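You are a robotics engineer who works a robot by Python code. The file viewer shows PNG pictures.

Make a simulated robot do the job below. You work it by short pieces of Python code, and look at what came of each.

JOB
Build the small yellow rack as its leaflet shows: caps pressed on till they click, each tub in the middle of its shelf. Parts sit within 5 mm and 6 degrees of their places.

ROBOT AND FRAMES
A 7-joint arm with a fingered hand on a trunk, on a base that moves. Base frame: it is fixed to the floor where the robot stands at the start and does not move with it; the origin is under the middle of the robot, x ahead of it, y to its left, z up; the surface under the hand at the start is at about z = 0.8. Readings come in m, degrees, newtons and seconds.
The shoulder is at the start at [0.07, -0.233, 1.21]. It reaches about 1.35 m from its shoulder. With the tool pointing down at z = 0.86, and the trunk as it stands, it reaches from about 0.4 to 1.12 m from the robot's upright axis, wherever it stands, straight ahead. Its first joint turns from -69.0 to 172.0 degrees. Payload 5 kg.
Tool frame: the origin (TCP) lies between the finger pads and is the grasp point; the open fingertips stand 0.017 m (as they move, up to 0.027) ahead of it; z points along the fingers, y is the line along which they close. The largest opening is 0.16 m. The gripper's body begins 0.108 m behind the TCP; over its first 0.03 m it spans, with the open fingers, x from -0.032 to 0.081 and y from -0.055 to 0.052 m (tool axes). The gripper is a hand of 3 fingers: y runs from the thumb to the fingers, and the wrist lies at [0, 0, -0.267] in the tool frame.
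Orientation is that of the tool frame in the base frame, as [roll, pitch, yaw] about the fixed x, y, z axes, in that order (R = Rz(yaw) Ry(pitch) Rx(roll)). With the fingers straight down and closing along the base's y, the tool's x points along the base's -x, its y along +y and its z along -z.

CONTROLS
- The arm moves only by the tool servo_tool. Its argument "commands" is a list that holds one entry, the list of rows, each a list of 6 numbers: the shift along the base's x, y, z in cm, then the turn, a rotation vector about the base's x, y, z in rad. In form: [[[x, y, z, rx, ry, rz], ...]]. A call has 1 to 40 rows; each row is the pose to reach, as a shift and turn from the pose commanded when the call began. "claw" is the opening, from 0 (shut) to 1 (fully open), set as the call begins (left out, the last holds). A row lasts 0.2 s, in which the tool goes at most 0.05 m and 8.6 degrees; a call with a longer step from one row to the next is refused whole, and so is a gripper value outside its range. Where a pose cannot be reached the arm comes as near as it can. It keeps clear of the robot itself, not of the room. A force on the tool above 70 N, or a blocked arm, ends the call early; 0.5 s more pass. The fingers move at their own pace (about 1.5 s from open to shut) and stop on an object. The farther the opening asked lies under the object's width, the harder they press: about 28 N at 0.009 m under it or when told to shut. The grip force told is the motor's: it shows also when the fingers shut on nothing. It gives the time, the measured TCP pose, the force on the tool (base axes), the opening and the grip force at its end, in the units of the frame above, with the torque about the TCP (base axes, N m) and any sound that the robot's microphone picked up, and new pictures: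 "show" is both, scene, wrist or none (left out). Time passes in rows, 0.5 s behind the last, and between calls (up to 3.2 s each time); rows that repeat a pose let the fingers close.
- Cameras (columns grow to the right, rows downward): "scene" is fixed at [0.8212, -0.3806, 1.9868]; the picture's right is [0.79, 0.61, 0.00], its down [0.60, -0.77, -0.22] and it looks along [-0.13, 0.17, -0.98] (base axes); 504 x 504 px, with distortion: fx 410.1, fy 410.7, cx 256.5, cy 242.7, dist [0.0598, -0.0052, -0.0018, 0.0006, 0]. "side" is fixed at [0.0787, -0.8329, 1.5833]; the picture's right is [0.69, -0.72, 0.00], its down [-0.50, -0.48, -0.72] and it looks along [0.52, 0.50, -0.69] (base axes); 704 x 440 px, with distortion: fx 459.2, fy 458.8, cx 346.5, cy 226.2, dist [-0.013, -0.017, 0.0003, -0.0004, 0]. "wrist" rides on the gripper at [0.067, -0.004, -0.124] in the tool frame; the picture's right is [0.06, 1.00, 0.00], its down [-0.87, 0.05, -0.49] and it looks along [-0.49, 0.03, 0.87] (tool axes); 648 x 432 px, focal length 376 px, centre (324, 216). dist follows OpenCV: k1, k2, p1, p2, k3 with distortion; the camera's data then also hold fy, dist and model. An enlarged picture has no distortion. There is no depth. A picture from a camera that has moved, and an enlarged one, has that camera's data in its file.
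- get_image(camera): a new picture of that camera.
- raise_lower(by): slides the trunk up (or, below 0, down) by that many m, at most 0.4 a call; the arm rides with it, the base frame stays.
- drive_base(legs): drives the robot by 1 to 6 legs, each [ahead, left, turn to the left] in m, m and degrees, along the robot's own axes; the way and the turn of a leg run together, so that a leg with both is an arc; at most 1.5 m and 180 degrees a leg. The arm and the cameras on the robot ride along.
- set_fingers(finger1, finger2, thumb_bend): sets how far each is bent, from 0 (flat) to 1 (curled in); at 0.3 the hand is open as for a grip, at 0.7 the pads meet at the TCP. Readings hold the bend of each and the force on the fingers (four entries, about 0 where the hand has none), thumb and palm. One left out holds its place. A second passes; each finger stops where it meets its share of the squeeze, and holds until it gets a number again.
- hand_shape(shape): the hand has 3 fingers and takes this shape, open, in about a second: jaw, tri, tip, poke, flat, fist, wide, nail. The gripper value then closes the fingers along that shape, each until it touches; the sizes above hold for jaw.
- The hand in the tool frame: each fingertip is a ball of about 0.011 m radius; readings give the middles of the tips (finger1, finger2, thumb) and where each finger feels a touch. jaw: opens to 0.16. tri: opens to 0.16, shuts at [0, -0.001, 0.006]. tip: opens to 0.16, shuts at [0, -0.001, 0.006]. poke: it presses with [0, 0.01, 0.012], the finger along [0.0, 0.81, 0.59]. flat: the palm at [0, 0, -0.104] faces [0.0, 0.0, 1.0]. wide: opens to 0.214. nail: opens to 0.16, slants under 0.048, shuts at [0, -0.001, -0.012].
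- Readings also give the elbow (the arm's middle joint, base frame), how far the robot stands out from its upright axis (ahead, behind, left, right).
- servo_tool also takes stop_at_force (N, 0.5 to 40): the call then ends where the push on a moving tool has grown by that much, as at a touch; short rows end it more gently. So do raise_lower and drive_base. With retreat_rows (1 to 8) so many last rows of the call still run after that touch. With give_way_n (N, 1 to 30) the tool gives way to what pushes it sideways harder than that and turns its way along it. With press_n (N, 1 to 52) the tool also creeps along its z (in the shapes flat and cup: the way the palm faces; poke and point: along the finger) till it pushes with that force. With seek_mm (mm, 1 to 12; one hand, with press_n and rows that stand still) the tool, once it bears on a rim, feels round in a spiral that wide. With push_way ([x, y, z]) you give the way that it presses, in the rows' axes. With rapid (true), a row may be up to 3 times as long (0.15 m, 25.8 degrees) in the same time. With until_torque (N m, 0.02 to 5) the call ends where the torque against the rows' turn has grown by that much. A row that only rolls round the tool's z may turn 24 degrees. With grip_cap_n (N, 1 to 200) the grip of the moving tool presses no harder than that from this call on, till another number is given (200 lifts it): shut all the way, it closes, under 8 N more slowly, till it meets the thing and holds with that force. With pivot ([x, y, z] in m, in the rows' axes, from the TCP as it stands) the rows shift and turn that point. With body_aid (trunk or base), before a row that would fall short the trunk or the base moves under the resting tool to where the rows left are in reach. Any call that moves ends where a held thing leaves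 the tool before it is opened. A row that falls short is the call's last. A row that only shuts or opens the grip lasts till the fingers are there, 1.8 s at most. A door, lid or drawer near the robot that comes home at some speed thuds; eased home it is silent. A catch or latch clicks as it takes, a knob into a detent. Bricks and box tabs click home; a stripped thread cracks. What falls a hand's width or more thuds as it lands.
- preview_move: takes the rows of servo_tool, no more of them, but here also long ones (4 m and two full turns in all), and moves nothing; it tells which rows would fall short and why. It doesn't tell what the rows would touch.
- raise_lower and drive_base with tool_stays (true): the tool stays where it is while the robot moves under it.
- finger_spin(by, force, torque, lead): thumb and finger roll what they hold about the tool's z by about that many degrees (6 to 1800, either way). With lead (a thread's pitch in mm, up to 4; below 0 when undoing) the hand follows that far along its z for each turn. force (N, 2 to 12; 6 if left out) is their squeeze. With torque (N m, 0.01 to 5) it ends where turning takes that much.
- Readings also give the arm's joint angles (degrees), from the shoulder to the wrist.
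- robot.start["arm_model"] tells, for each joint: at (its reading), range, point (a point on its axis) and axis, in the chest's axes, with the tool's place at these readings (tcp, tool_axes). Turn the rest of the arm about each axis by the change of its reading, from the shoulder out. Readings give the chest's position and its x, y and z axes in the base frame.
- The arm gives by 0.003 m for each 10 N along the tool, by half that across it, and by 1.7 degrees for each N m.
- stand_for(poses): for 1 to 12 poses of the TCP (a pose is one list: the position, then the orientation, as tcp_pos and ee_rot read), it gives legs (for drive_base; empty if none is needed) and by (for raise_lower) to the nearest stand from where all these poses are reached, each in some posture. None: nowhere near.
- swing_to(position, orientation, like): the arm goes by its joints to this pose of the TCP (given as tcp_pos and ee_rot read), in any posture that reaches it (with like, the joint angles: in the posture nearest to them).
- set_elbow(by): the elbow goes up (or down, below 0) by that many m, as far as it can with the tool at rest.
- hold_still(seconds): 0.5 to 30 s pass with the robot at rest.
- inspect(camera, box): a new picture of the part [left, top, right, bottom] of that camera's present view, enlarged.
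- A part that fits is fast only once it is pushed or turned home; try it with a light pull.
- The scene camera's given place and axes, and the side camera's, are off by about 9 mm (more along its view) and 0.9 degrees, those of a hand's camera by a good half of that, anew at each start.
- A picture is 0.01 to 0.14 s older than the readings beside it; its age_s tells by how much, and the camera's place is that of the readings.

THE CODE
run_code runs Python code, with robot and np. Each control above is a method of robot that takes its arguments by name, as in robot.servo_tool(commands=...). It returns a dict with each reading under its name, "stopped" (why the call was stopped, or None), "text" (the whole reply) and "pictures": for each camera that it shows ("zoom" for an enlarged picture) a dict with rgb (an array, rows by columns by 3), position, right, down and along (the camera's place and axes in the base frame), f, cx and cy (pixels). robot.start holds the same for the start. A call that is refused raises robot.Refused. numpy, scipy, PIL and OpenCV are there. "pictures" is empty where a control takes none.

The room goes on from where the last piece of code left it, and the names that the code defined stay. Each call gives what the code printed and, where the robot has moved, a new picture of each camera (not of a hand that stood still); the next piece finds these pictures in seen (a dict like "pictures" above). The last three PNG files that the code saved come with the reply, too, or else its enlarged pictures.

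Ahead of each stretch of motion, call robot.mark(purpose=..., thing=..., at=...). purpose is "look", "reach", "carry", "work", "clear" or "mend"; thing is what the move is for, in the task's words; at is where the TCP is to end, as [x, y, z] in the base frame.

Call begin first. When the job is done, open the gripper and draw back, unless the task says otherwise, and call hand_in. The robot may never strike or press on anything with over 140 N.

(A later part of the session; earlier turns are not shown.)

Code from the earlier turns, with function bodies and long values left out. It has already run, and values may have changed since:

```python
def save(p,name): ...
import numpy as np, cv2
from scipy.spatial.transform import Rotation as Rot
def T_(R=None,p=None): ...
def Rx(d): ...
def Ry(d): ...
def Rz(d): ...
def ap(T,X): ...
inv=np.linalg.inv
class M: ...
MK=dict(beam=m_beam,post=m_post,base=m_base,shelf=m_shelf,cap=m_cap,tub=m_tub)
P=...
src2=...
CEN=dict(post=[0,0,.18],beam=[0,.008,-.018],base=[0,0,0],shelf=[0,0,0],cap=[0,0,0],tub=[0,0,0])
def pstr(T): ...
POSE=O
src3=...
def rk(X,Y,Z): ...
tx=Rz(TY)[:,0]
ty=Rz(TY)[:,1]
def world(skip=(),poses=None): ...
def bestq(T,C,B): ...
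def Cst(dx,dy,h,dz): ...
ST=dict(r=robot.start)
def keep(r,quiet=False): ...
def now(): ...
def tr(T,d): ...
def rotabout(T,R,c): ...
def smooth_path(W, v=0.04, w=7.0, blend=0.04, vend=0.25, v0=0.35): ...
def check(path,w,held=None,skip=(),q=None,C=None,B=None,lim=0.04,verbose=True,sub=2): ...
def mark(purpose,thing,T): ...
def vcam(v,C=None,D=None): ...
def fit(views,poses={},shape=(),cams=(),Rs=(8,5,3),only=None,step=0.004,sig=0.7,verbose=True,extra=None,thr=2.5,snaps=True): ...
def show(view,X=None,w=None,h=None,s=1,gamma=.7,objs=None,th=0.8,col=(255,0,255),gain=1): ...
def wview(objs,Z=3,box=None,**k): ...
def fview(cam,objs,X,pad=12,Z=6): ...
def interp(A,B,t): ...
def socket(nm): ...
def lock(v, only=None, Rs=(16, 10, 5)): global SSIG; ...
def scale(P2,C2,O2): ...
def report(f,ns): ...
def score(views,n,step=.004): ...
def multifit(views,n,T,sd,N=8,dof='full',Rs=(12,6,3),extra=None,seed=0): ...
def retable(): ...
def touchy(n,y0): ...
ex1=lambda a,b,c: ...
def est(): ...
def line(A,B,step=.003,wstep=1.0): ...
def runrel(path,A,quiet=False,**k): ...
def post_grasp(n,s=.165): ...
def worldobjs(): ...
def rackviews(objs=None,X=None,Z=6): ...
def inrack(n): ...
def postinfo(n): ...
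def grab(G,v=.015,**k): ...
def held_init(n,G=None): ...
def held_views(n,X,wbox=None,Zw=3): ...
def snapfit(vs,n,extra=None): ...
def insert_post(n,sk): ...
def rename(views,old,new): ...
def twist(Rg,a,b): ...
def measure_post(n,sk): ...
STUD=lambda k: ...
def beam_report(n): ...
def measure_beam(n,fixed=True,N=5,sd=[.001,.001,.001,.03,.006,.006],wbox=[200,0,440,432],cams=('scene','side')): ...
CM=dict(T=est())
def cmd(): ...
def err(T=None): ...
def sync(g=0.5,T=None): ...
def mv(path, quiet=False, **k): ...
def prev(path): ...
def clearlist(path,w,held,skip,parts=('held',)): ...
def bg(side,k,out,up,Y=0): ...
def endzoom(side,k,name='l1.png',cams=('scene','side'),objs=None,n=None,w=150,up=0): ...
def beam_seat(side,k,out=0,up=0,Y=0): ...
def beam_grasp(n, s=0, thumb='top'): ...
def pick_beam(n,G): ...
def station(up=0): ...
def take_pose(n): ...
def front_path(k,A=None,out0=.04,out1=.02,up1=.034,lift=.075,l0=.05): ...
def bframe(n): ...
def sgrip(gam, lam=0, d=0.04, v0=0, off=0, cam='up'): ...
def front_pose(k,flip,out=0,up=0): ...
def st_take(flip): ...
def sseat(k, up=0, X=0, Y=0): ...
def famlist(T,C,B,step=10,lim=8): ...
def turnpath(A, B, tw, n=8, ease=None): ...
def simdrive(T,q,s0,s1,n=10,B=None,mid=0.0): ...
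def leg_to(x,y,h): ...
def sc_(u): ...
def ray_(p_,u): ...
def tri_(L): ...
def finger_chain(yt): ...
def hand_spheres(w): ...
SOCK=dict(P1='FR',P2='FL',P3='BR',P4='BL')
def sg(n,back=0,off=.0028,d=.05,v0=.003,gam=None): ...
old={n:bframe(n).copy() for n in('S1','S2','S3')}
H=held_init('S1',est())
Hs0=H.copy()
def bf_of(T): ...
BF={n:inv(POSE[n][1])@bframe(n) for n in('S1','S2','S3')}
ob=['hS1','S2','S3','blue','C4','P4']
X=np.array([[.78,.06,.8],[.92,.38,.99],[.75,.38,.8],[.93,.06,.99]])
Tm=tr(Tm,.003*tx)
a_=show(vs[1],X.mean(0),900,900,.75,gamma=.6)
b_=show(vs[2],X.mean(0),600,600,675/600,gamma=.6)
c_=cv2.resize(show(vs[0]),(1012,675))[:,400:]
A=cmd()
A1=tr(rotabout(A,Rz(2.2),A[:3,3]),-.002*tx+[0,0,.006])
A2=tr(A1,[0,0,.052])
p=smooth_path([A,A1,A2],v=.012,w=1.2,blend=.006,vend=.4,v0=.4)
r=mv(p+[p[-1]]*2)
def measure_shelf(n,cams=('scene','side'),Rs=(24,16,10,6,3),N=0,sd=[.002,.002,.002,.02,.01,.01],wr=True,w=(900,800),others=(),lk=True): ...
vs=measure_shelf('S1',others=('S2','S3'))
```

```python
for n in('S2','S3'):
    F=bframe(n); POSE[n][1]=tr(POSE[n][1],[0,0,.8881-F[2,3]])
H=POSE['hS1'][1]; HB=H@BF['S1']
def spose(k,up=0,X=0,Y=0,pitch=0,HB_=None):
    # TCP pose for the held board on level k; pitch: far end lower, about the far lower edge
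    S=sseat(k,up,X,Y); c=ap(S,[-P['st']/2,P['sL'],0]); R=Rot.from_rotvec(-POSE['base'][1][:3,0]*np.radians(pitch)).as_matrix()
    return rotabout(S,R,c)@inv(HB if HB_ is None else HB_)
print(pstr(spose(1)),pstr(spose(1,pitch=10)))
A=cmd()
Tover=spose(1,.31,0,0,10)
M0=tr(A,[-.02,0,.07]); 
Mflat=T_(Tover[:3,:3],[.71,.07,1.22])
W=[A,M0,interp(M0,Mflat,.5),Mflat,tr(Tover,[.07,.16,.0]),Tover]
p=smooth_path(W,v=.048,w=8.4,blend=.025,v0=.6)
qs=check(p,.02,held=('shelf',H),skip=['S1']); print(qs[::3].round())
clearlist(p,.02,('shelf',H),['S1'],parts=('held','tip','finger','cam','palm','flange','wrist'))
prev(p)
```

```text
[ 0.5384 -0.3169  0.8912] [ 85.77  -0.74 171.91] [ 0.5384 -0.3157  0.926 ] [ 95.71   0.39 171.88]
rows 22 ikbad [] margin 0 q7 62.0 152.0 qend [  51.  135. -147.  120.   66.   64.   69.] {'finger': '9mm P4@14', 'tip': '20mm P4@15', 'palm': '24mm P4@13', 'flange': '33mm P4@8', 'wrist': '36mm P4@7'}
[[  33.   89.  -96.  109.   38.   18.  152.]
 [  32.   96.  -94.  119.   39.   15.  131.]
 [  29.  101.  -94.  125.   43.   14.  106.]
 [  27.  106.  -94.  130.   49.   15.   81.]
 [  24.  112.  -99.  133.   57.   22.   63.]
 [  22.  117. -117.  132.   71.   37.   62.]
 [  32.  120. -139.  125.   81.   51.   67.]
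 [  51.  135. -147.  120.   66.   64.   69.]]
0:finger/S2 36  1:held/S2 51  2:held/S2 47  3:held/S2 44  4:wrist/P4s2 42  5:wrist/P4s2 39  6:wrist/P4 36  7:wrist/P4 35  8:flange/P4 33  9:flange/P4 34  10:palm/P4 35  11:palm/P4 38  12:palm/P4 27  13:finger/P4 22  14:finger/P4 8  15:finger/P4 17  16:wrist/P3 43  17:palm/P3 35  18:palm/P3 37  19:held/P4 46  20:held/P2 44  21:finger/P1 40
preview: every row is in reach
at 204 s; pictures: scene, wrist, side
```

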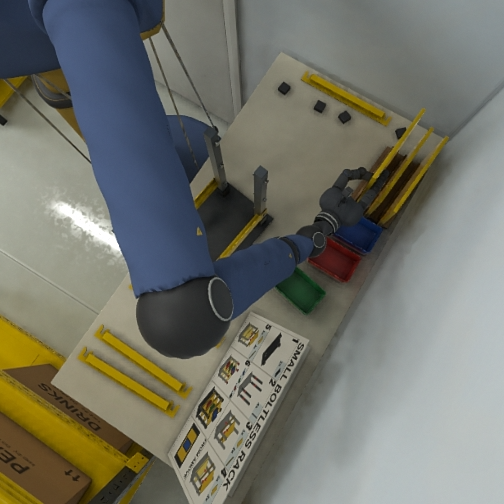

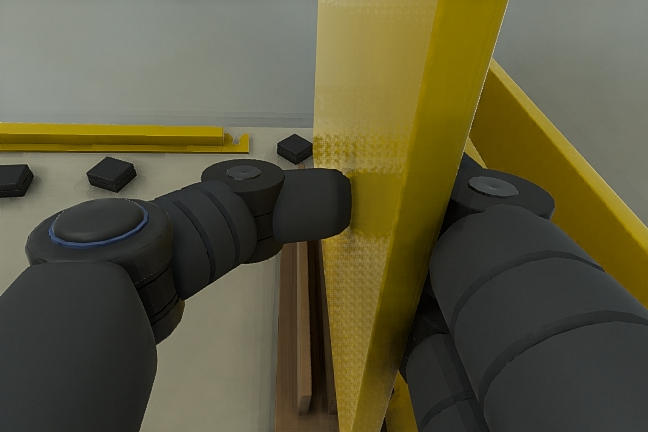

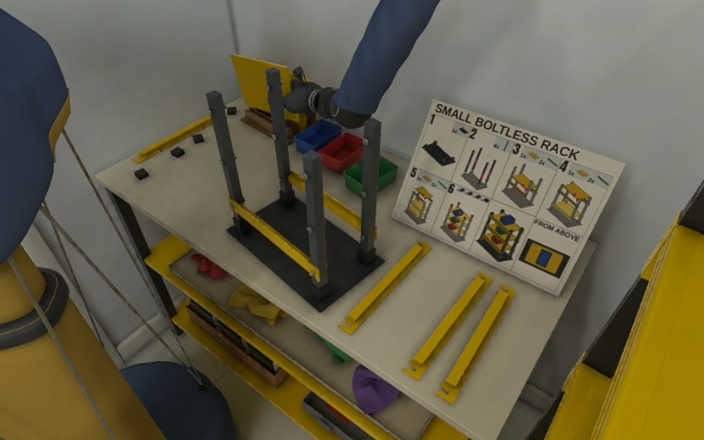

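```python
def base_T(x,y,h): return T_(Rz(h),[x,y,0])
s0=ST['r']['robot x, y, heading']
for st in[(-.05,0,22),(-.08,0,20),(-.1,0,15),(-.06,0,28)]:
    Tover=spose(1,.335,0,0,10)
    Mflat=base_T(*s0)@inv(base_T(*st))@Tover
    M0=tr(A,[-.015,0,.07])
    p=smooth_path([A,M0,Mflat],v=.048,w=8.4,blend=.025,v0=.6); print(st,pstr(Mflat))
    qs=check(p,.02,held=('shelf',H),skip=['S1'])
    C=Cst(*st,.3); q=qs[-1]
    p2=smooth_path([Tover,spose(1,.004,0,0,10),spose(1,.002,0,0,2)],v=.03)
    q2=check(p2,.02,skip=['S1'],q=q,C=C)
    print('   B6',[np.round(a,3) for a in bestq(beam_grasp('B6',0),C,world(['B6']))])
```

```text
(-0.05, 0, 22) [0.6881 0.0224 1.261 ] [  95.71    0.39 -158.02]
rows 15 ikbad [] margin 22 q7 72.0 152.0 qend [ 25. 114. -84. 121.  42.  52.  72.] {'finger': '33mm S2@0', 'tip': '34mm S2@0', 'flange': '80mm P4s2@6', 'wrist': '74mm P4s2@1'}
rows 14 ikbad [] margin 16 q7 64.0 80.0 qend [  7.  74. -83.  81.  68.  60.  80.] {'finger': '12mm P1s1@10', 'palm': '20mm B1l@13', 'cam': '23mm B5h1@12', 'flange': '37mm B1l@13', 'wrist': '26mm B3l@13'}
   B6 [np.float64(0.25), array([ 65.91 ,   8.228, -93.188,  74.224, -76.491, -21.011,  80.06 ]), np.float64(7.509), np.float64(0.02)]
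(-0.08, 0, 20) [0.7123 0.0616 1.261 ] [  95.71    0.39 -156.02]
rows 15 ikbad [] margin 25 q7 74.0 152.0 qend [ 28. 110. -80. 119.  36.  52.  74.] {'finger': '33mm S2@0', 'tip': '35mm S2@0', 'wrist': '75mm P4s2@1'}
rows 14 ikbad [] margin 23 q7 64.0 79.0 qend [  9.  72. -78.  79.  60.  63.  79.] {'finger': '12mm P1s1@10', 'palm': '20mm B1l@13', 'cam': '23mm B5h1@12', 'flange': '37mm B1l@13', 'wrist': '26mm B3l@13'}
   B6 [np.float64(0.265), array([ 66.608,   5.67 , -93.331,  68.952, -75.784, -19.554,  75.414]), np.float64(8.216), np.float64(0.021)]
(-0.1, 0, 15) [0.7203 0.1337 1.261 ] [  95.71    0.39 -151.02]
rows 15 ikbad [] margin 27 q7 72.0 152.0 qend [ 33. 103. -73. 116.  23.  52.  72.] {'finger': '34mm S2@0', 'tip': '35mm S2@0', 'wrist': '70mm back@14'}
rows 14 ikbad [] margin 29 q7 59.0 72.0 qend [ 13.  70. -73.  79.  42.  66.  69.] {'finger': '12mm P1s1@10', 'palm': '20mm B1l@13', 'cam': '23mm B5h1@12', 'flange': '37mm B1l@13', 'wrist': '26mm B3l@13'}
   B6 [np.float64(0.28), array([ 66.921,  -0.824, -93.886,  61.706, -75.412, -18.49 ,  69.845]), np.float64(8.588), np.float64(0.022)]
(-0.06, 0, 28) [ 0.6959 -0.0434  1.261 ] [  95.71    0.39 -164.02]
rows 14 ikbad [] margin 23 q7 75.0 152.0 qend [ 24. 117. -93. 120.  53.  53.  75.] {'finger': '35mm S2@0', 'tip': '36mm S2@0', 'flange': '76mm P4s2@5', 'wrist': '72mm P3@7', 'fore': '75mm P3@5'}
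rows 14 ikbad [] margin 0 q7 70.0 88.0 qend [  3.  74. -87.  77.  83.  54.  88.] {'finger': '12mm P1s1@10', 'palm': '20mm B1l@13', 'cam': '23mm B5h1@12', 'flange': '37mm B1l@13', 'wrist': '25mm B3l@13'}
   B6 [np.float64(0.245), array([ 66.039,  15.408, -92.548,  77.797, -75.706, -20.549,  82.214]), np.float64(8.294), np.float64(0.02)]
at 204 s; pictures: none, as the robot has not moved
```

```python
st=(-.08,0,20)
Tover=spose(1,.335,0,0,10)
Mflat=base_T(*s0)@inv(base_T(*st))@Tover
M0=tr(A,[-.02,0,.06])
p=smooth_path([A,M0,Mflat],v=.048,w=8.4,blend=.025,v0=.7,vend=.35)
check(p,.02,held=('shelf',H),skip=['S1'])
if prev(p):
    r=mv(p+[p[-1]]); print(r['fingertips'],r['finger forces'],r.get('touch'))
    c=ap(inv(POSE['hS1'][1]),[0,.02,-.005]); POSE['hS1'][1]=rotabout(H,Ry(-4),[0,.02,-.005]) 
    print('guess',pstr(POSE['hS1'][1]@BF['S1']))
```

```text
rows 14 ikbad [] margin 25 q7 74.0 152.0 qend [ 28. 110. -80. 119.  36.  52.  74.] {'wrist': '72mm P4s2@1'}
preview: every row is in reach
t 206.8 stop None | tcp [0.7131, 0.0629, 1.2584] err [ 0.8  1.3 -2.6] [ 0.27 -0.1  -0.18] F [-0.1, 0.2, -3.2] M [-0.17, -0.09, 0.02] w 0.0252 g 20.5 q [33, 110, -83, 119, 34, 52, 72] {'touch': [[0.0156, 0.0213, 0.0194], [-0.0155, 0.0234, -0.0495], [0.0005, 0.0114, -0.006]]}
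[[0.0146, 0.0285, 0.0198], [-0.0155, 0.0297, 0.0198], [-0.0008, 0.0027, -0.0069]] [7.8, 11.3, 0.1, 0.0, 21.4, 0.1] [[0.0156, 0.0213, 0.0194], [-0.0155, 0.0234, -0.0495], [0.0005, 0.0114, -0.006]]
guess [-0.0045  0.0192 -0.0526] [92.55 -4.27 89.55]
at 207 s; pictures: scene, wrist, side
```

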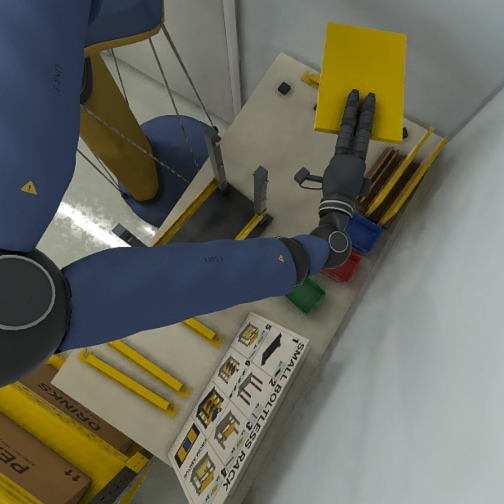

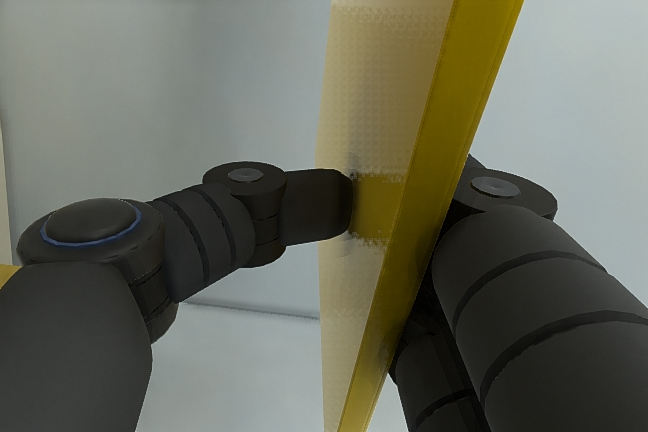

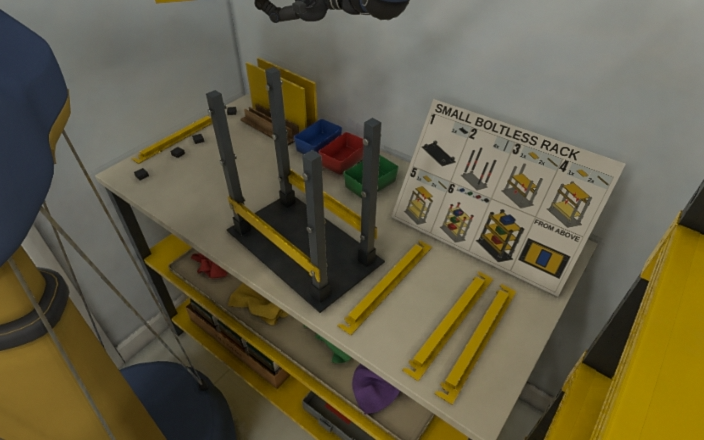

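```python
vs=measure_shelf('S1',cams=('scene',),lk=False,N=4,sd=[.002,.001,.002,.01,.04,.01],Rs=(8,5,3))
H=POSE['hS1'][1]; HB=H@BF['S1']
print('lowest board',ap(now()@H,[[x,y,z] for x in(-.08,.08) for y in(-.127,.127) for z in(0,.009)])[:,2].min(),'thumb',ap(now(),[0,-.051,-.056])[2]-.016)
leg=leg_to(*st); print(leg)
r=keep(robot.drive_base(legs=[leg])); print(r['robot x, y, heading'],r['elbow'],r['finger forces'])
CM['T']=now()
vs=measure_shelf('S1',cams=('scene','side'),lk=True,N=4,sd=[.002,.001,.002,.01,.02,.01],Rs=(8,5,3),w=(1000,1100))
print('rel seat',pstr(inv(sseat(1))@est()@POSE['hS1'][1]@BF['S1']))
```

```text
fit  wr:37/0.49 sc:107/0.26
hS1 scores [96, 93, 82, 74] [0.0061 0.0074 0.0722] [  87.24   -5.58 -177.11] [0.08 0.12 0.17 0.06 0.06 0.1 ]
fit  wr:37/0.43 sc:106/0.25
board in hand [-0.0067  0.0174 -0.0535] [95.59 -2.72 92.63]  est-now [ 1.  -0.8  0.5]
lowest board 1.2372960570547147 thumb 1.197004645216996
[-0.08272945279063249, 0.05971556883200105, -32.1]
t 209.2 stop None | tcp [0.5455, -0.3057, 1.2595] [95.5, 0.5, 172.7] F [0.7, 1.0, -3.3] M [-0.21, 0.0, 0.0] w 0.0253 g 19.2 q [33.3, 110.2, -83.5, 119.1, 33.6, 52.4, 72.5] {'touch': [[0.016, 0.0209, 0.0184], [-0.0159, 0.0228, -0.0505], [-0.0001, 0.0113, -0.0053]]}
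[-0.0752, -0.0042, 20.9] [0.1902, -0.7336, 1.6484] [7.6, 10.8, 0.0, 0.0, 20.8, 0.0]
fit  wr:286/0.19
snap [-0.7656 -0.5117  0.5029] [ 0.0233 -0.0858  0.0344]
fit  wr:36/1.13 sc:101/0.44 si:37/1.24
hS1 scores [96, 96, 80, 68] [0.0037 0.0085 0.0725] [  87.68   -5.62 -176.42] [0.1  0.12 0.15 0.06 0.06 0.12]
fit  wr:37/1.10 sc:103/0.40 si:44/1.26
board in hand [-0.0083  0.0174 -0.0533] [95.63 -2.26 93.36]  est-now [ 0.4 -1.1 -0.9]
rel seat [ 0.3746  0.0123 -0.0083] [-0.04  3.65  7.41]
at 209 s; pictures: scene, wrist, side, l1.png
```

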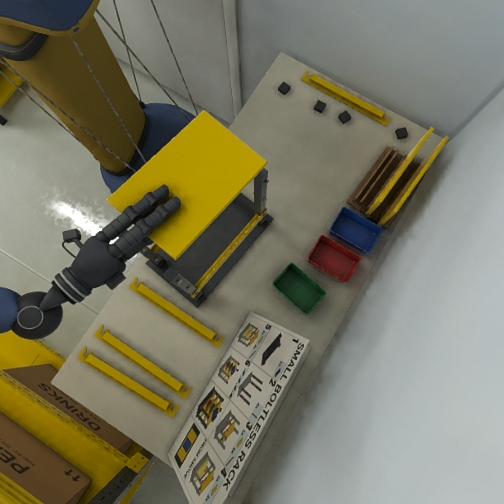

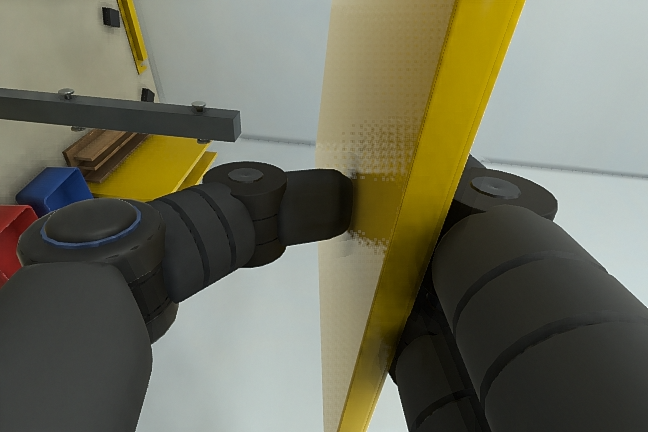

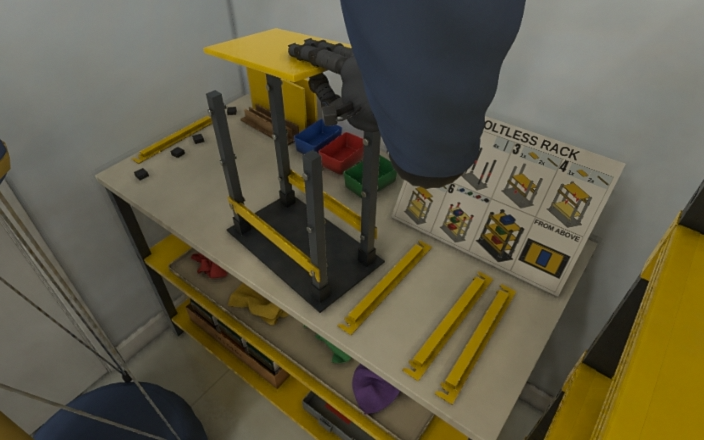

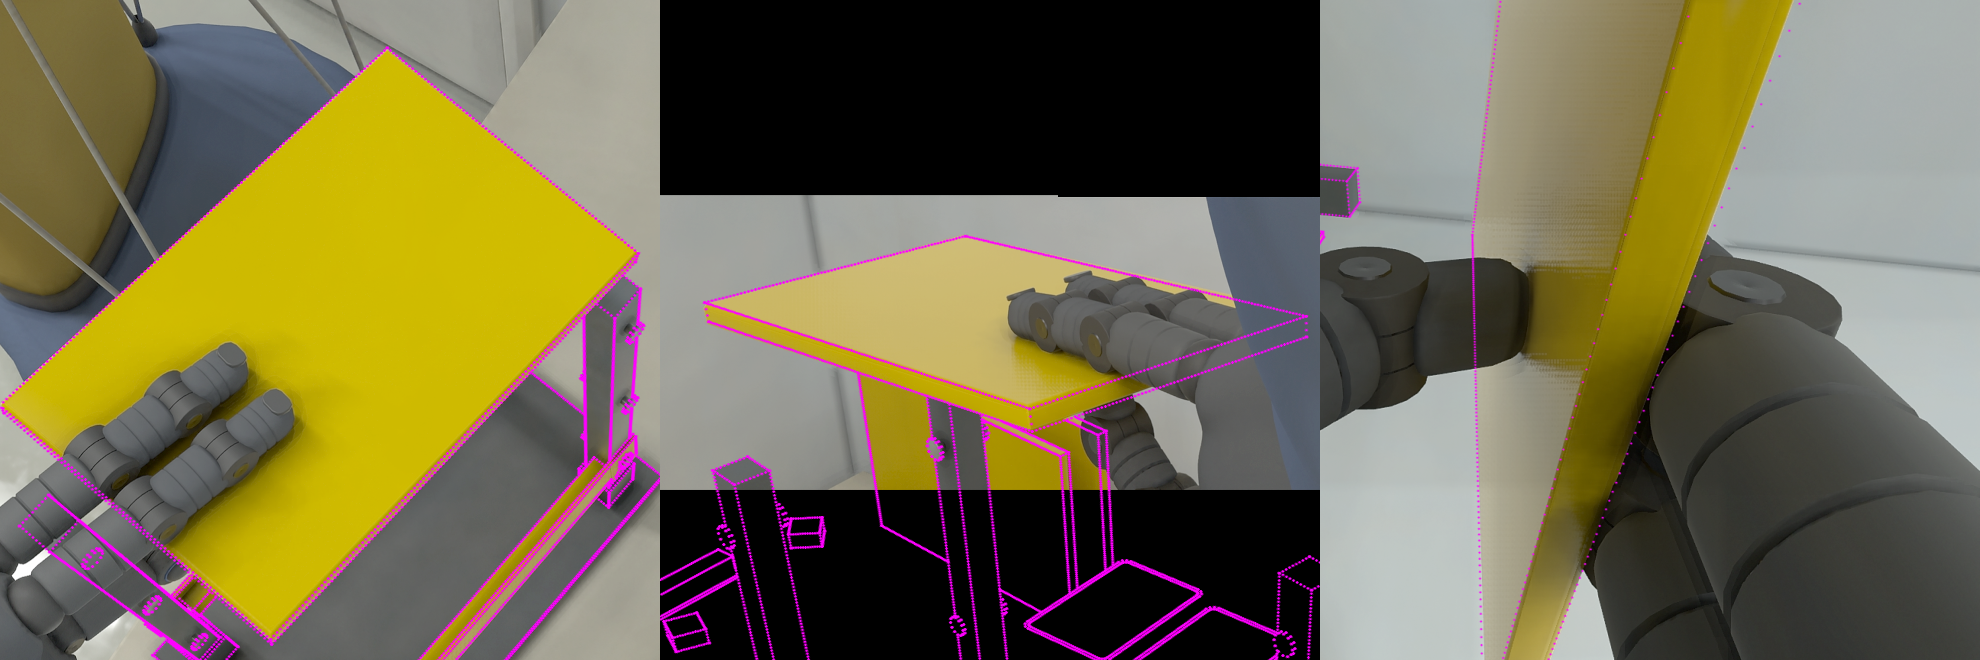

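```python
Tb_=est()@POSE['hS1'][1]
ims=[]
for v in vs[1:]:
    row=[show(v,ap(Tb_,[x*P['sW']/2,y*P['sL']/2,.0045]),110,110,4.4,gamma=.8)[:484,:484] for x in(-1,1) for y in(-1,1)]
    ims.append(np.hstack(row))
save(np.vstack(ims),'l1.png')
```

```text
at 209 s; pictures: l1.png
```

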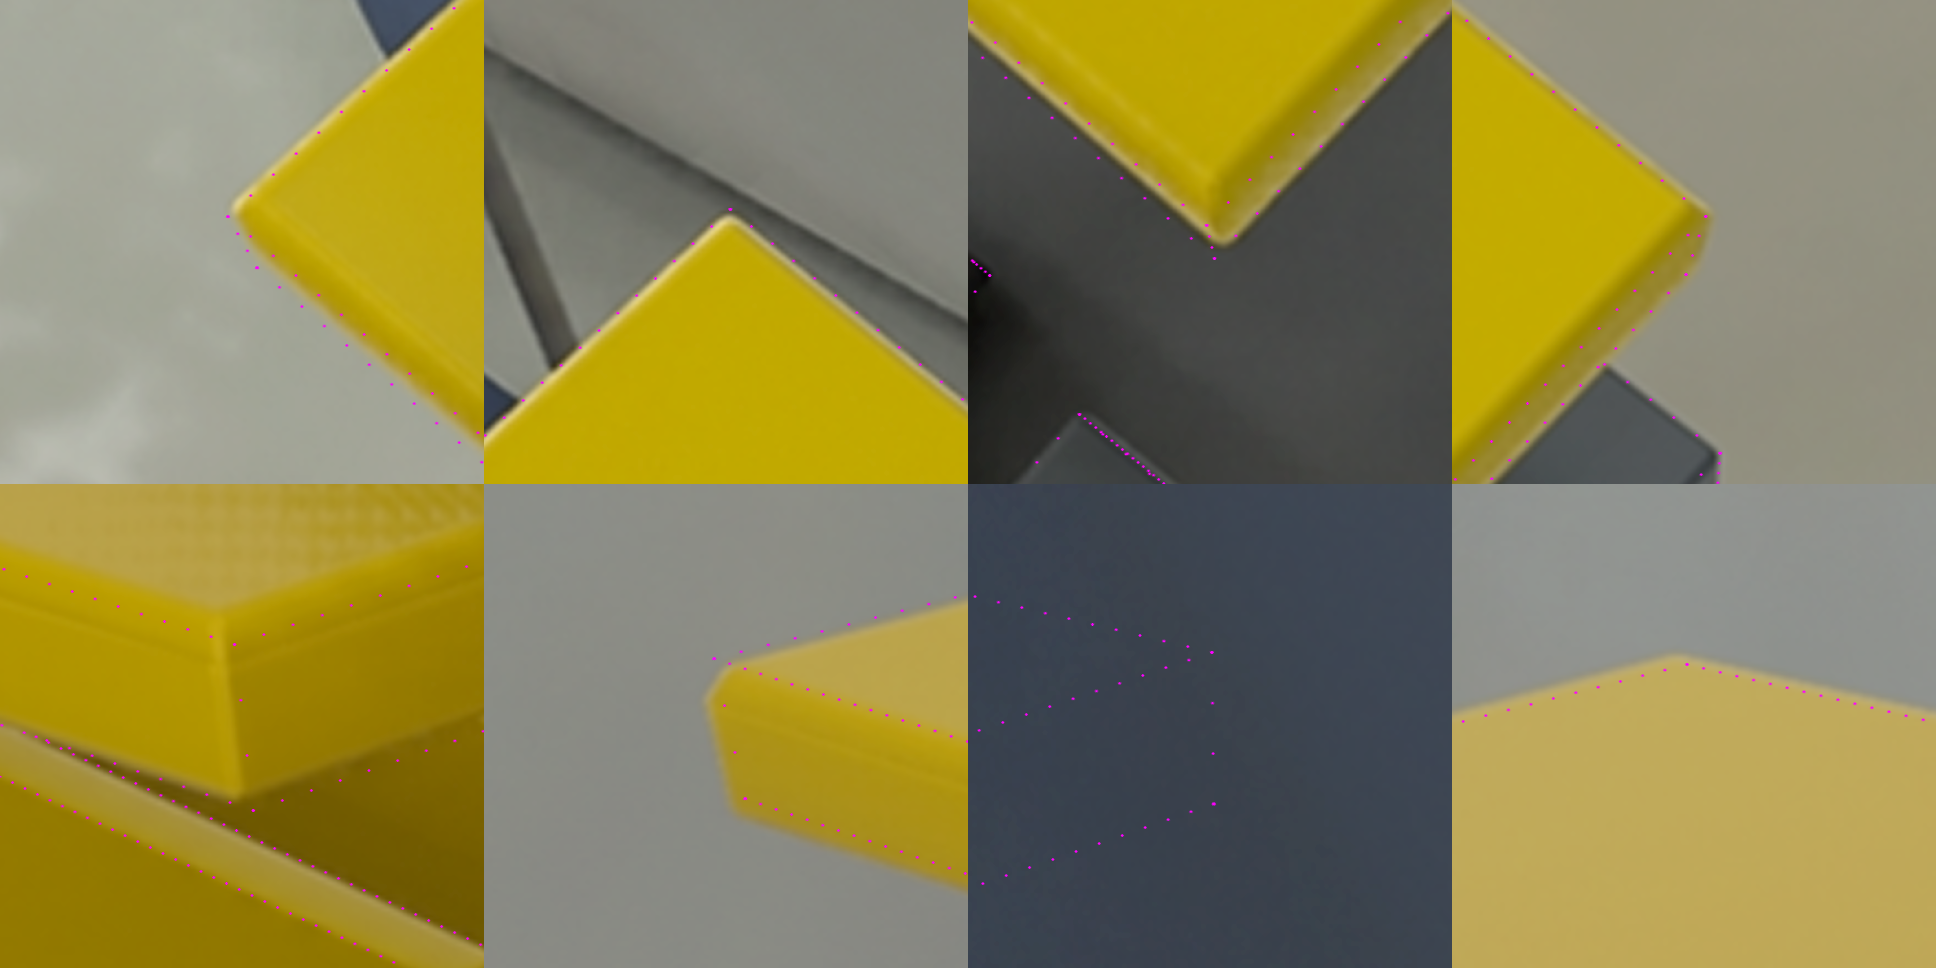

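```python
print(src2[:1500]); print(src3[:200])
v2=fview('side',['S2','S3'],ap(POSE['S2'][1],[[x,y,0] for x in(-.08,.08) for y in(-.127,.127)]),pad=10)
v3=fview('scene',['S2','S3'],ap(POSE['S2'][1],[[x,y,z] for x in(-.08,.08) for y in(-.127,.127) for z in(-.05,.05)]),pad=10)
F=bframe('S2')
ims=[show(v3,ap(F,[0,0,.08]),80,80,6,gamma=.8,objs=[])[:480,:480],show(v3,ap(F,[0,.253,.08]),80,80,6,gamma=.8,objs=[])[:480,:480]]
wv=vcam(vs[0])['rgb']
ims.append(cv2.resize(wv[600:860,620:880],(480,480),interpolation=cv2.INTER_CUBIC)); ims.append(cv2.resize(wv[0:260,830:1090],(480,480),interpolation=cv2.INTER_CUBIC))
save(np.hstack(ims),'l1.png')
```

```text
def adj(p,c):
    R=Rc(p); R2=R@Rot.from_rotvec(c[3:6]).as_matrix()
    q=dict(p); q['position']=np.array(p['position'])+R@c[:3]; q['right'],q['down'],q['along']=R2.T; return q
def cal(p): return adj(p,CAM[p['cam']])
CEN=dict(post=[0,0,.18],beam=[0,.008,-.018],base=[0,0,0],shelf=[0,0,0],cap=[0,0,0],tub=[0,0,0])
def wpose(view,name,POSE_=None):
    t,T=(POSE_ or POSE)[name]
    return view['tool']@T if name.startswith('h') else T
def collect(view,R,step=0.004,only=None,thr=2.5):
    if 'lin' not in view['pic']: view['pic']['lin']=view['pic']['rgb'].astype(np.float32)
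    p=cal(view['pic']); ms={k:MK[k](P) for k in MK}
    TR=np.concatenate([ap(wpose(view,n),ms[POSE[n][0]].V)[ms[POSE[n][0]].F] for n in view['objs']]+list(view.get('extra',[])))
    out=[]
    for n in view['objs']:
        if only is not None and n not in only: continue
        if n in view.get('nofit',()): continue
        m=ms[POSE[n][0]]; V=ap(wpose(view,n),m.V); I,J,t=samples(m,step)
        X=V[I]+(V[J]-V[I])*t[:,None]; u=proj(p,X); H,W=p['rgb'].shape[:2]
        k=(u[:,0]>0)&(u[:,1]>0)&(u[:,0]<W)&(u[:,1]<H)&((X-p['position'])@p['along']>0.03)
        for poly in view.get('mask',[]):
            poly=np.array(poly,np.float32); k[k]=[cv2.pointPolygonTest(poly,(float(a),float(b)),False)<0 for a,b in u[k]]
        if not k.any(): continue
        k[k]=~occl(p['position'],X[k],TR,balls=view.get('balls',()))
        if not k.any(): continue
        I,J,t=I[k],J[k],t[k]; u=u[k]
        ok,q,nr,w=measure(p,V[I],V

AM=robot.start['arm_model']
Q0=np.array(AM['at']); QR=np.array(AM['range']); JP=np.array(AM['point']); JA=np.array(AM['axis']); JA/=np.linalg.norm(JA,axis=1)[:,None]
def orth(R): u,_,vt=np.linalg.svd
at 209 s; pictures: l1.png
```

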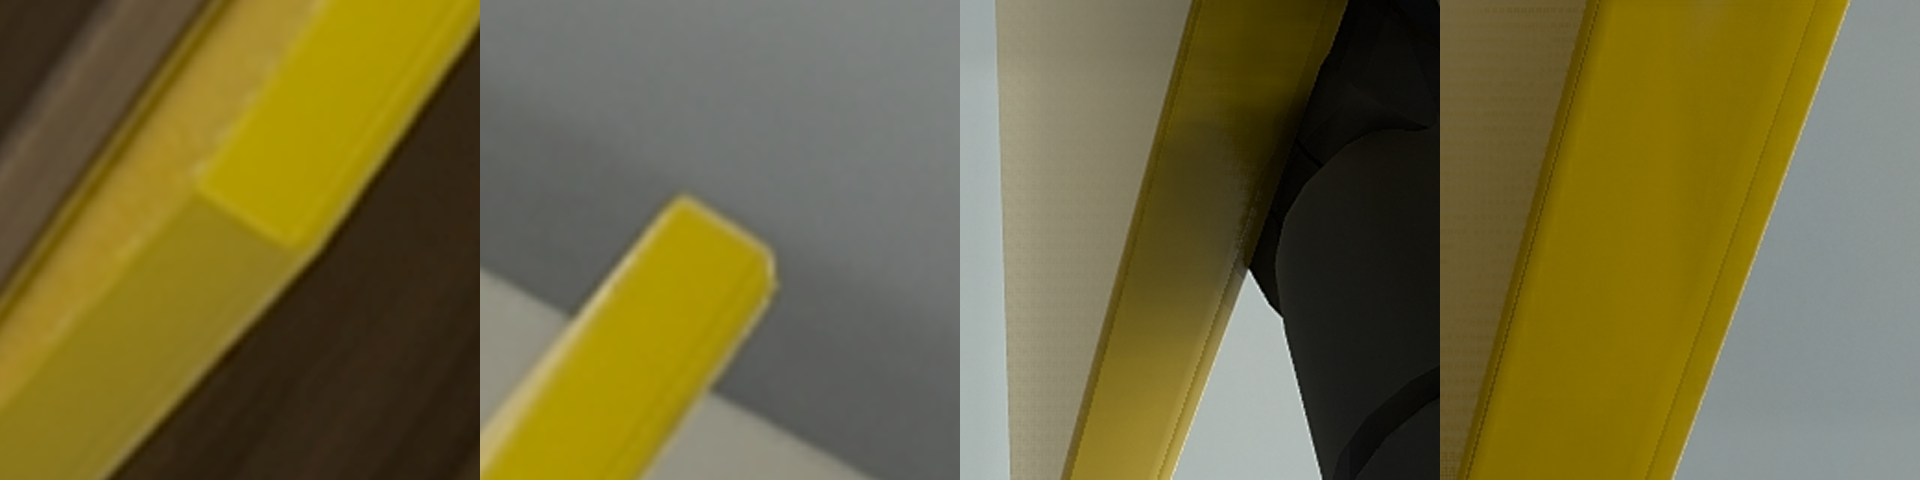

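```python
def ring(a,b,z): return [(a,b,z),(-a,b,z),(-a,-b,z),(a,-b,z)]
def m_shelf(P):
    m=M(); a,b,t,c=P['sW']/2,P['sL']/2,P['st'],P['sc']
    m.loft(ring(a,b,0),ring(a,b,t-c),b=False)
    m.loft(ring(a,b,t-c),ring(a-c*.8,b-c*.8,t),side=False)
    return m.done()
Fs={n:bframe(n) for n in('S2','S3')}; HBm=POSE['hS1'][1]@BF['S1']
P['sc']=.0018; P['st']=.0098; P['sW']=.1597; P['sL']=.2537; MK['shelf']=m_shelf
def B2M(): return T_(np.c_[[0,0,-1],[0,1,0],[1,0,0]],[-P['st']/2,P['sL']/2,0])
for n in Fs: POSE[n][1]=Fs[n]@B2M()
POSE['hS1'][1]=HBm@B2M()
v2['objs']=['S2','S3','P4','blue']; v3['objs']=['S2','S3','blue']
allv=vs+[v2,v3]
for it in range(2):
    fit(allv,{'hS1':'full','S2':'full','S3':'full'},shape=('sW','sL','st'),only=['hS1','S2','S3'],Rs=(4,3,2.5))
    print({k:round(P[k]*1000,2) for k in('sW','sL','st','sc')})
BF={n:inv(B2M()) for n in('S1','S2','S3')}
print('board in hand',pstr(POSE['hS1'][1]@BF['S1'])); print('rel seat',pstr(inv(sseat(1))@est()@POSE['hS1'][1]@BF['S1']))
for n in('S2','S3'): print(pstr(bframe(n)))
Tb_=est()@POSE['hS1'][1]
ims=[]
for v in vs[1:]:
    row=[show(v,ap(Tb_,[x*P['sW']/2,y*P['sL']/2,.0045]),110,110,4.4,gamma=.8)[:484,:484] for x in(-1,1) for y in(-1,1)]
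    ims.append(np.hstack(row))
save(np.vstack(ims),'l1.png'); save(show(vs[0])[:,500:1100],'l2.png')
```

```text
fit  wr:60/0.16 sc:148/0.27 si:83/0.28 si:37/0.18 sc:254/0.29
{'sW': np.float64(160.16), 'sL': np.float64(253.58), 'st': np.float64(9.76), 'sc': 1.8}
fit  wr:60/0.14 sc:146/0.27 si:83/0.28 si:36/0.15 sc:252/0.28
{'sW': np.float64(160.15), 'sL': np.float64(253.6), 'st': np.float64(9.77), 'sc': 1.8}
board in hand [-0.0083  0.0178 -0.0529] [95.67 -2.5  92.88]
rel seat [ 0.3756  0.0128 -0.0083] [0.01 3.2  7.71]
[0.8565 0.0827 0.8855] [0.1  0.   1.59]
[0.902  0.0886 0.8837] [ 1.58 -0.4   1.63]
at 209 s; pictures: l1.png, l2.png
```

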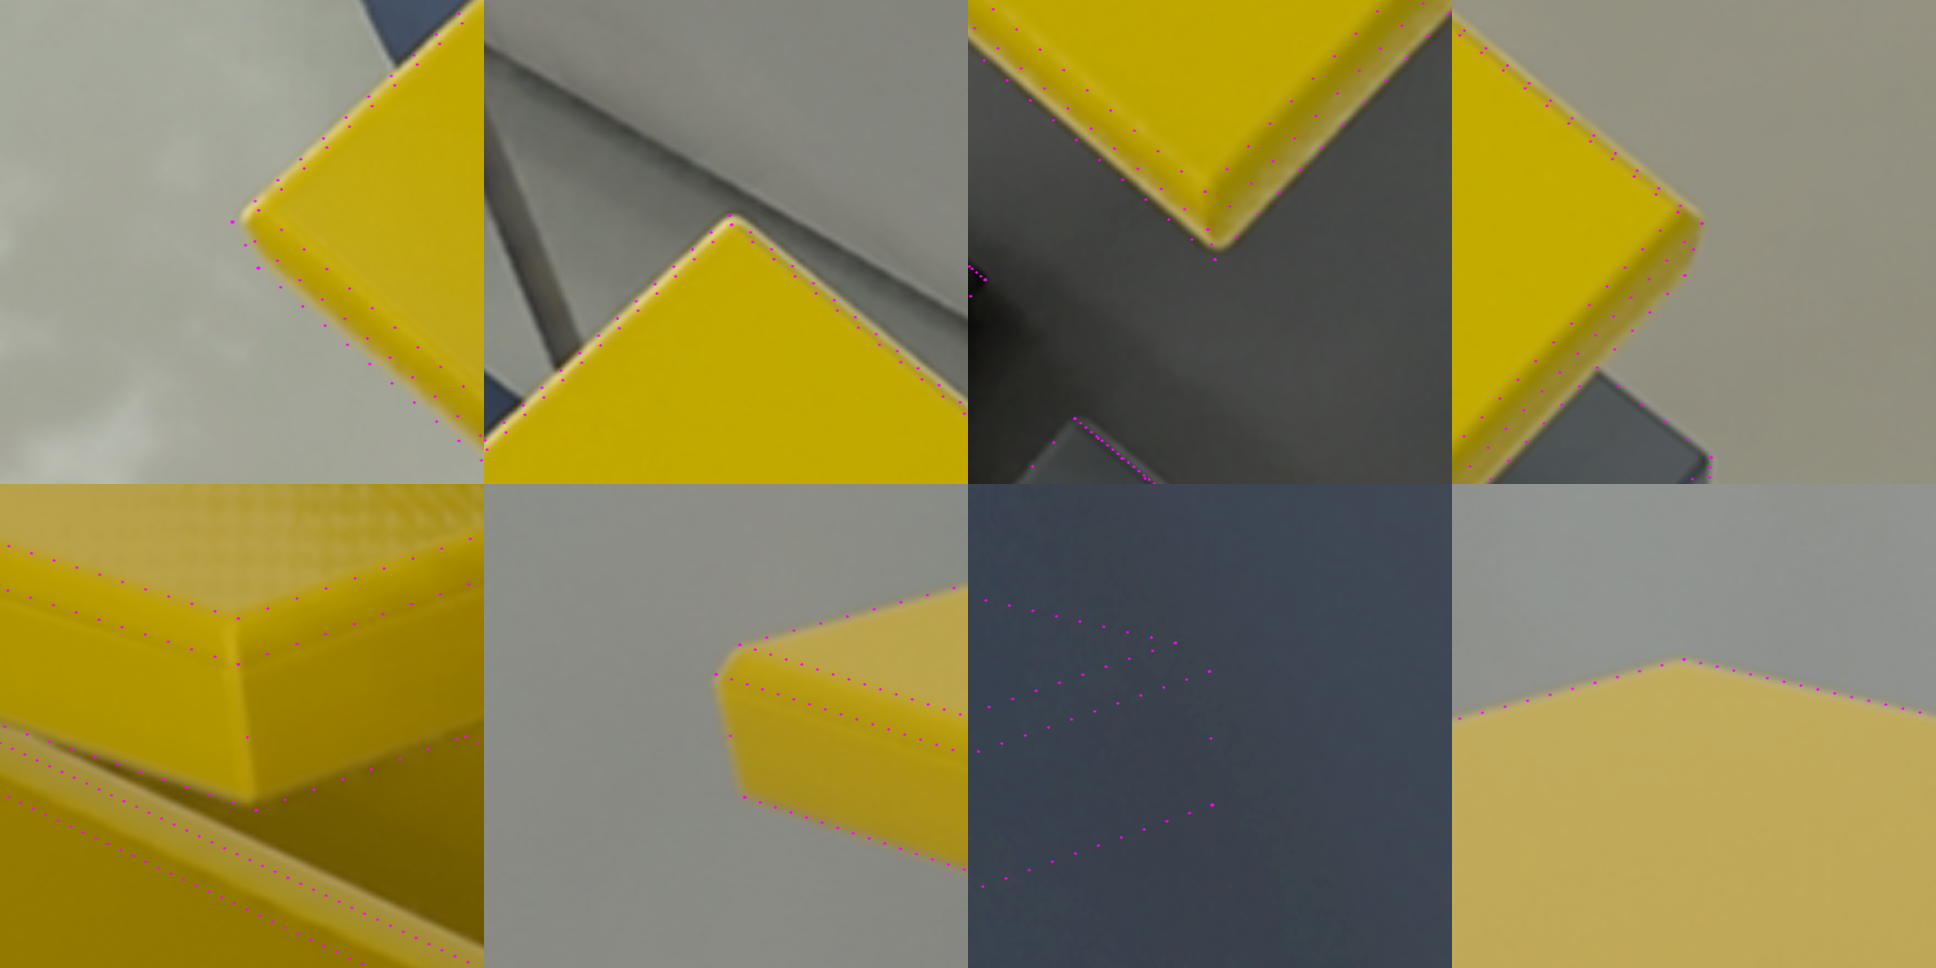

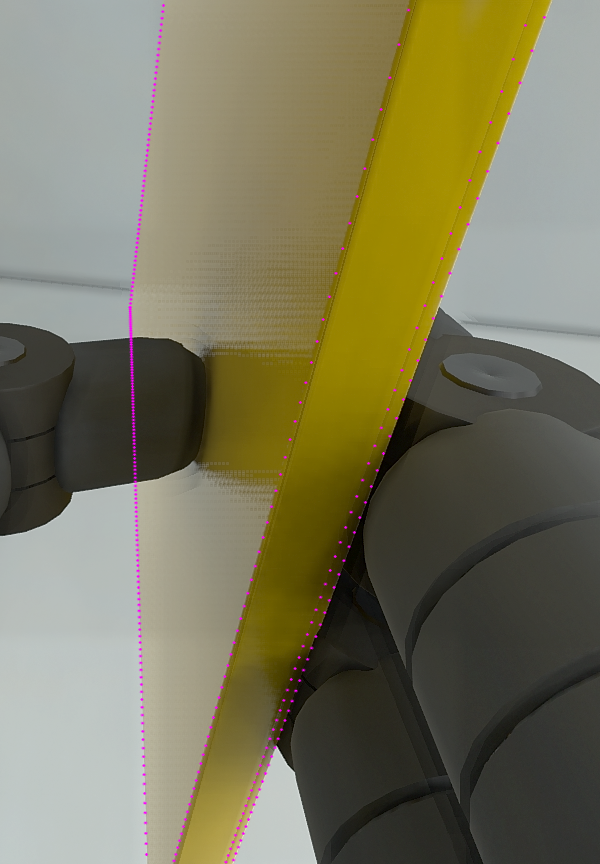

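```python
for n in('S2','S3'):
    F=bframe(n); yaw=np.degrees(np.arctan2(F[1,0],F[0,0])); POSE[n][1]=T_(Rz(yaw),[F[0,3],F[1,3],.8884])@B2M()
def fit_posts(vs,names=('P1','P2','P3','P4')):
    CEN['post']=[0,0,.02]
    fit(vs,{n:[3,4] for n in names},only=list(names),Rs=(6,4,2.5)); CEN['post']=[0,0,.18]
    for n in names:
        Ti=inv(POSE['base'][1])@POSE[n][1]; s=ap(inv(POSE['base'][1])@socket(SOCK[n]),[0,0,0])
        print(n,'offset at Z=',{z:((ap(Ti,[0,0,z/1000-.0076])-s)[:2]*1000).round(1).tolist() for z in(110,230,367)})
ob=[k for k in worldobjs() if k!='S1']+['hS1']
pe=np.array([rk(x,y,z) for x in(-.09,.09) for y in(-.16,.16) for z in(0,.37)])
vr=[fview('scene',ob,pe,pad=6),fview('side',ob,pe,pad=6)]
fit_posts(vr+[vs[0]])
H=POSE['hS1'][1]; HB=H@BF['S1']
def spose(k,up=0,X=0,Y=0,pitch=0,roll=0,HB_=None):
    # TCP pose for the held board over level k, turned about its middle; pitch: far end lower; roll: back edge lower
    S=sseat(k,up,X,Y); c=ap(S,[-.0005,P['sL']/2,0]); Rb=POSE['base'][1][:3,:3]
    return rotabout(S,Rb@Rx(-pitch)@Ry(roll)@Rb.T,c)@inv(HB if HB_ is None else HB_)
def corners(T,n='S1'):
    X=ap(inv(POSE['base'][1])@T@POSE['h'+n][1],[[x*P['sW']/2,y*P['sL']/2,z] for z in(0,.008) for x in(-1,1) for y in(-1,1)])*1000; return X.round(1)
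print(corners(est())[:4])
W=[cmd(),spose(1,.325,pitch=17),spose(1,.075,pitch=17)]
p=smooth_path(W,v=.025,w=4,blend=.012)
qs=check(p,.02,skip=['S1']); print(qs[::3].round())
for T in p[:8]: X=corners(T); print(X[:,1].min(),X[:,1].max(),X[:,2].min())
prev(p)
```

```text
fit  sc:305/0.54 si:534/0.53 wr:116/0.31
P1 offset at Z= {110: [0.0, 0.1], 230: [0.1, 0.3], 367: [0.1, 0.4]}
P2 offset at Z= {110: [-0.0, 0.2], 230: [-0.1, -0.1], 367: [-0.2, -0.3]}
P3 offset at Z= {110: [0.0, -0.1], 230: [0.0, -0.1], 367: [0.1, -0.2]}
P4 offset at Z= {110: [0.0, 0.4], 230: [0.1, 0.4], 367: [0.3, 0.4]}
[[ -72.2 -113.5  480.8]
 [ -72.2  137.8  446.9]
 [  87.7 -114.7  472. ]
 [  87.7  136.6  438.1]]
rows 15 ikbad [] margin 24 q7 51.0 71.0 qend [ 18.  92. -83. 103.  28.  49.  51.] {'finger': '11mm P1s2@9', 'palm': '28mm P1s2@9', 'cam': '27mm P1@14', 'flange': '68mm P1@14'}
[[ 32. 110. -82. 119.  31.  52.  71.]
 [ 27. 111. -78. 119.  24.  49.  61.]
 [ 24. 106. -80. 115.  25.  48.  57.]
 [ 22. 100. -82. 110.  26.  48.  54.]
 [ 19.  94. -83. 105.  27.  48.  51.]]
-115.7 136.6 429.0
-118.6 131.4 413.4
-121.8 124.3 394.4
-122.5 122.3 369.4
-122.5 122.3 345.8
-122.5 122.3 322.1
-122.5 122.3 298.5
-122.5 122.3 274.9
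preview: every row is in reach
at 209 s; pictures: scene, wrist, side, 942_zoom.png, 943_zoom.png, 944_zoom.png
```

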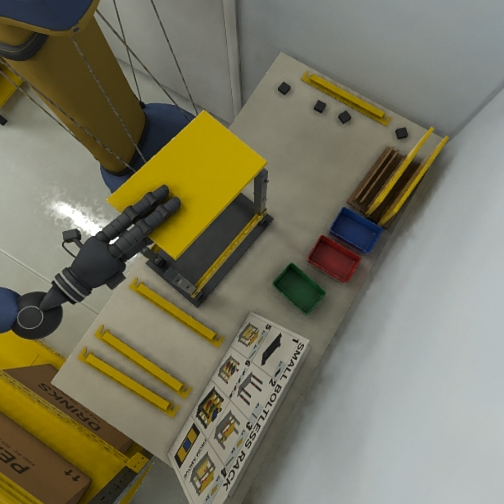

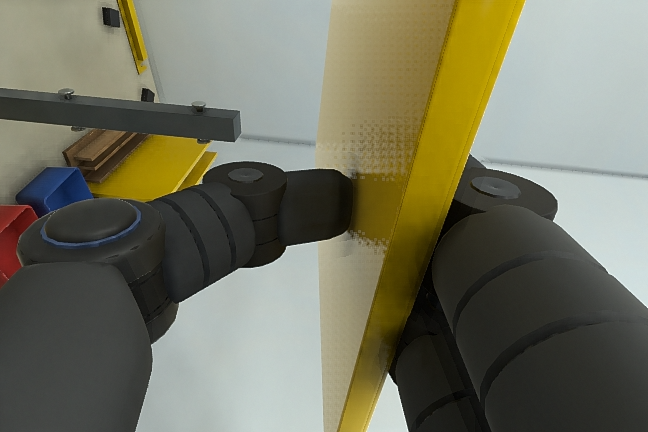

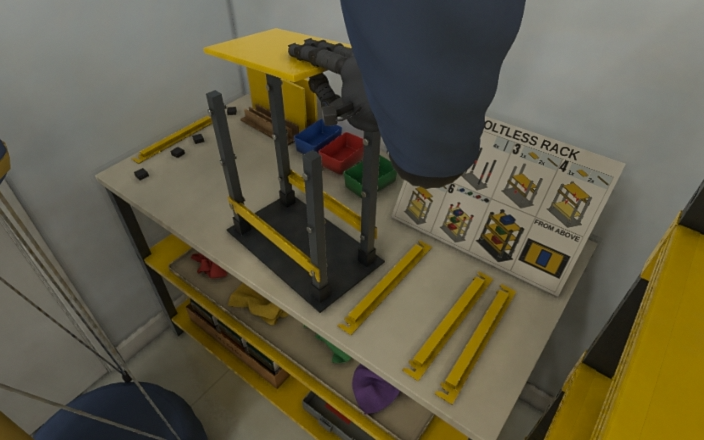

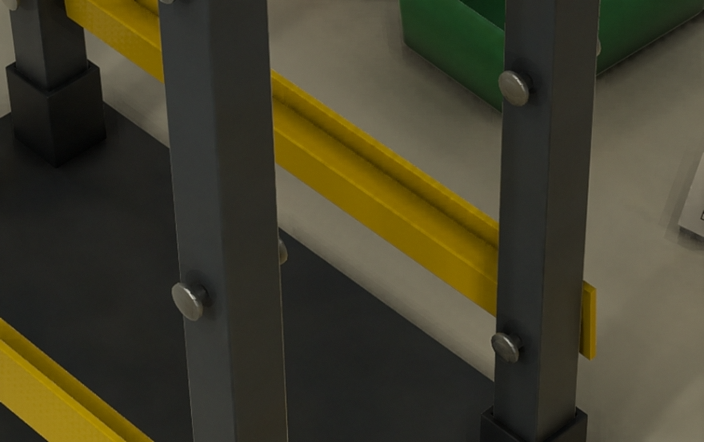

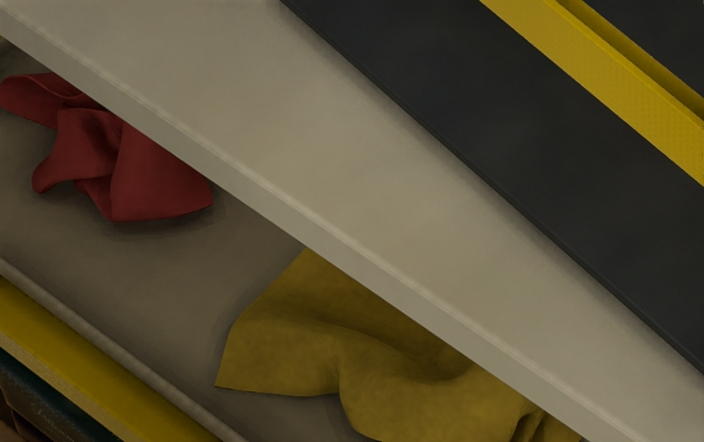

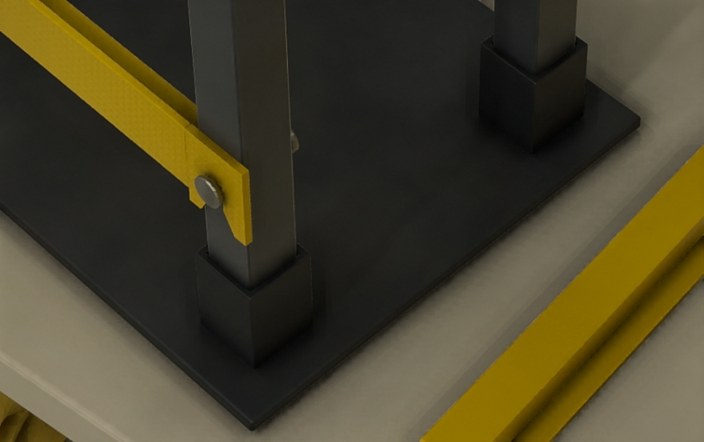

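```python
W=[cmd(),spose(1,.335,X=.005,pitch=17),spose(1,.29,X=.005,pitch=17),spose(1,.085,X=.005,pitch=17),spose(1,.055,X=.001,pitch=13)]
p=smooth_path(W,v=.022,w=4,blend=.012)
qs=check(p,.02,skip=['S1'])
for T in p[:6]+p[-3:]: X=corners(T); print(X[:,1].min(),X[:,1].max(),X[:,2].min())
mark('carry','shelf for level 1',spose(1))
r=mv(p+[p[-1]]*2); print(r['finger forces'],r['elbow'])
vs=measure_shelf('S1',Rs=(8,5,3),w=(800,900))
H=POSE['hS1'][1]; HB=H@BF['S1']
print(corners(est())[:4])
```

```text
rows 18 ikbad [] margin 24 q7 52.0 71.0 qend [ 16.  87. -83.  98.  35.  52.  54.] {'finger': '12mm P1s1@17', 'palm': '30mm P1s2@11', 'cam': '27mm P1@13', 'flange': '70mm P1@13'}
-115.8 136.6 430.9
-118.6 131.3 418.3
-121.8 124.2 402.9
-122.5 122.3 380.7
-122.5 122.3 359.7
-122.5 122.3 338.8
-123.5 123.3 140.1
-124.1 124.0 132.7
-124.5 124.4 128.1
t 213.6 stop None | tcp [0.5402, -0.3158, 0.9633] err [1.  2.8 0.6] [ 0.05 -0.1   0.2 ] F [-0.2, -0.5, -2.4] M [-0.11, 0.02, 0.01] w 0.0251 g 24.2 q [20, 88, -87, 99, 35, 52, 54] {'mean force': [0.18, -0.1, -2.36], 'touch': [[0.0158, 0.0207, 0.0194], [-0.0148, 0.0231, -0.05], [0.0001, 0.0121, -0.0064]]}
[9.4, 12.9, 0.1, 0.0, 24.6, 0.0] [0.2922, -0.7082, 1.4588]
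fit  wr:279/0.33
snap [-1.3858 -0.7988 -1.2119] [ 0.0271 -0.0621  0.0208]
fit  wr:30/0.13 sc:136/0.25 si:1/1.20
board in hand [-0.0069  0.0177 -0.0537] [95.64 -2.52 92.86]  est-now [ 0.6 -0.6 -0.1]
[[ -78.9 -123.2  185.4]
 [ -79.   124.   128.5]
 [  81.3 -123.   185.8]
 [  81.1  124.2  128.9]]
at 214 s; pictures: scene, wrist, side, l1.png
```

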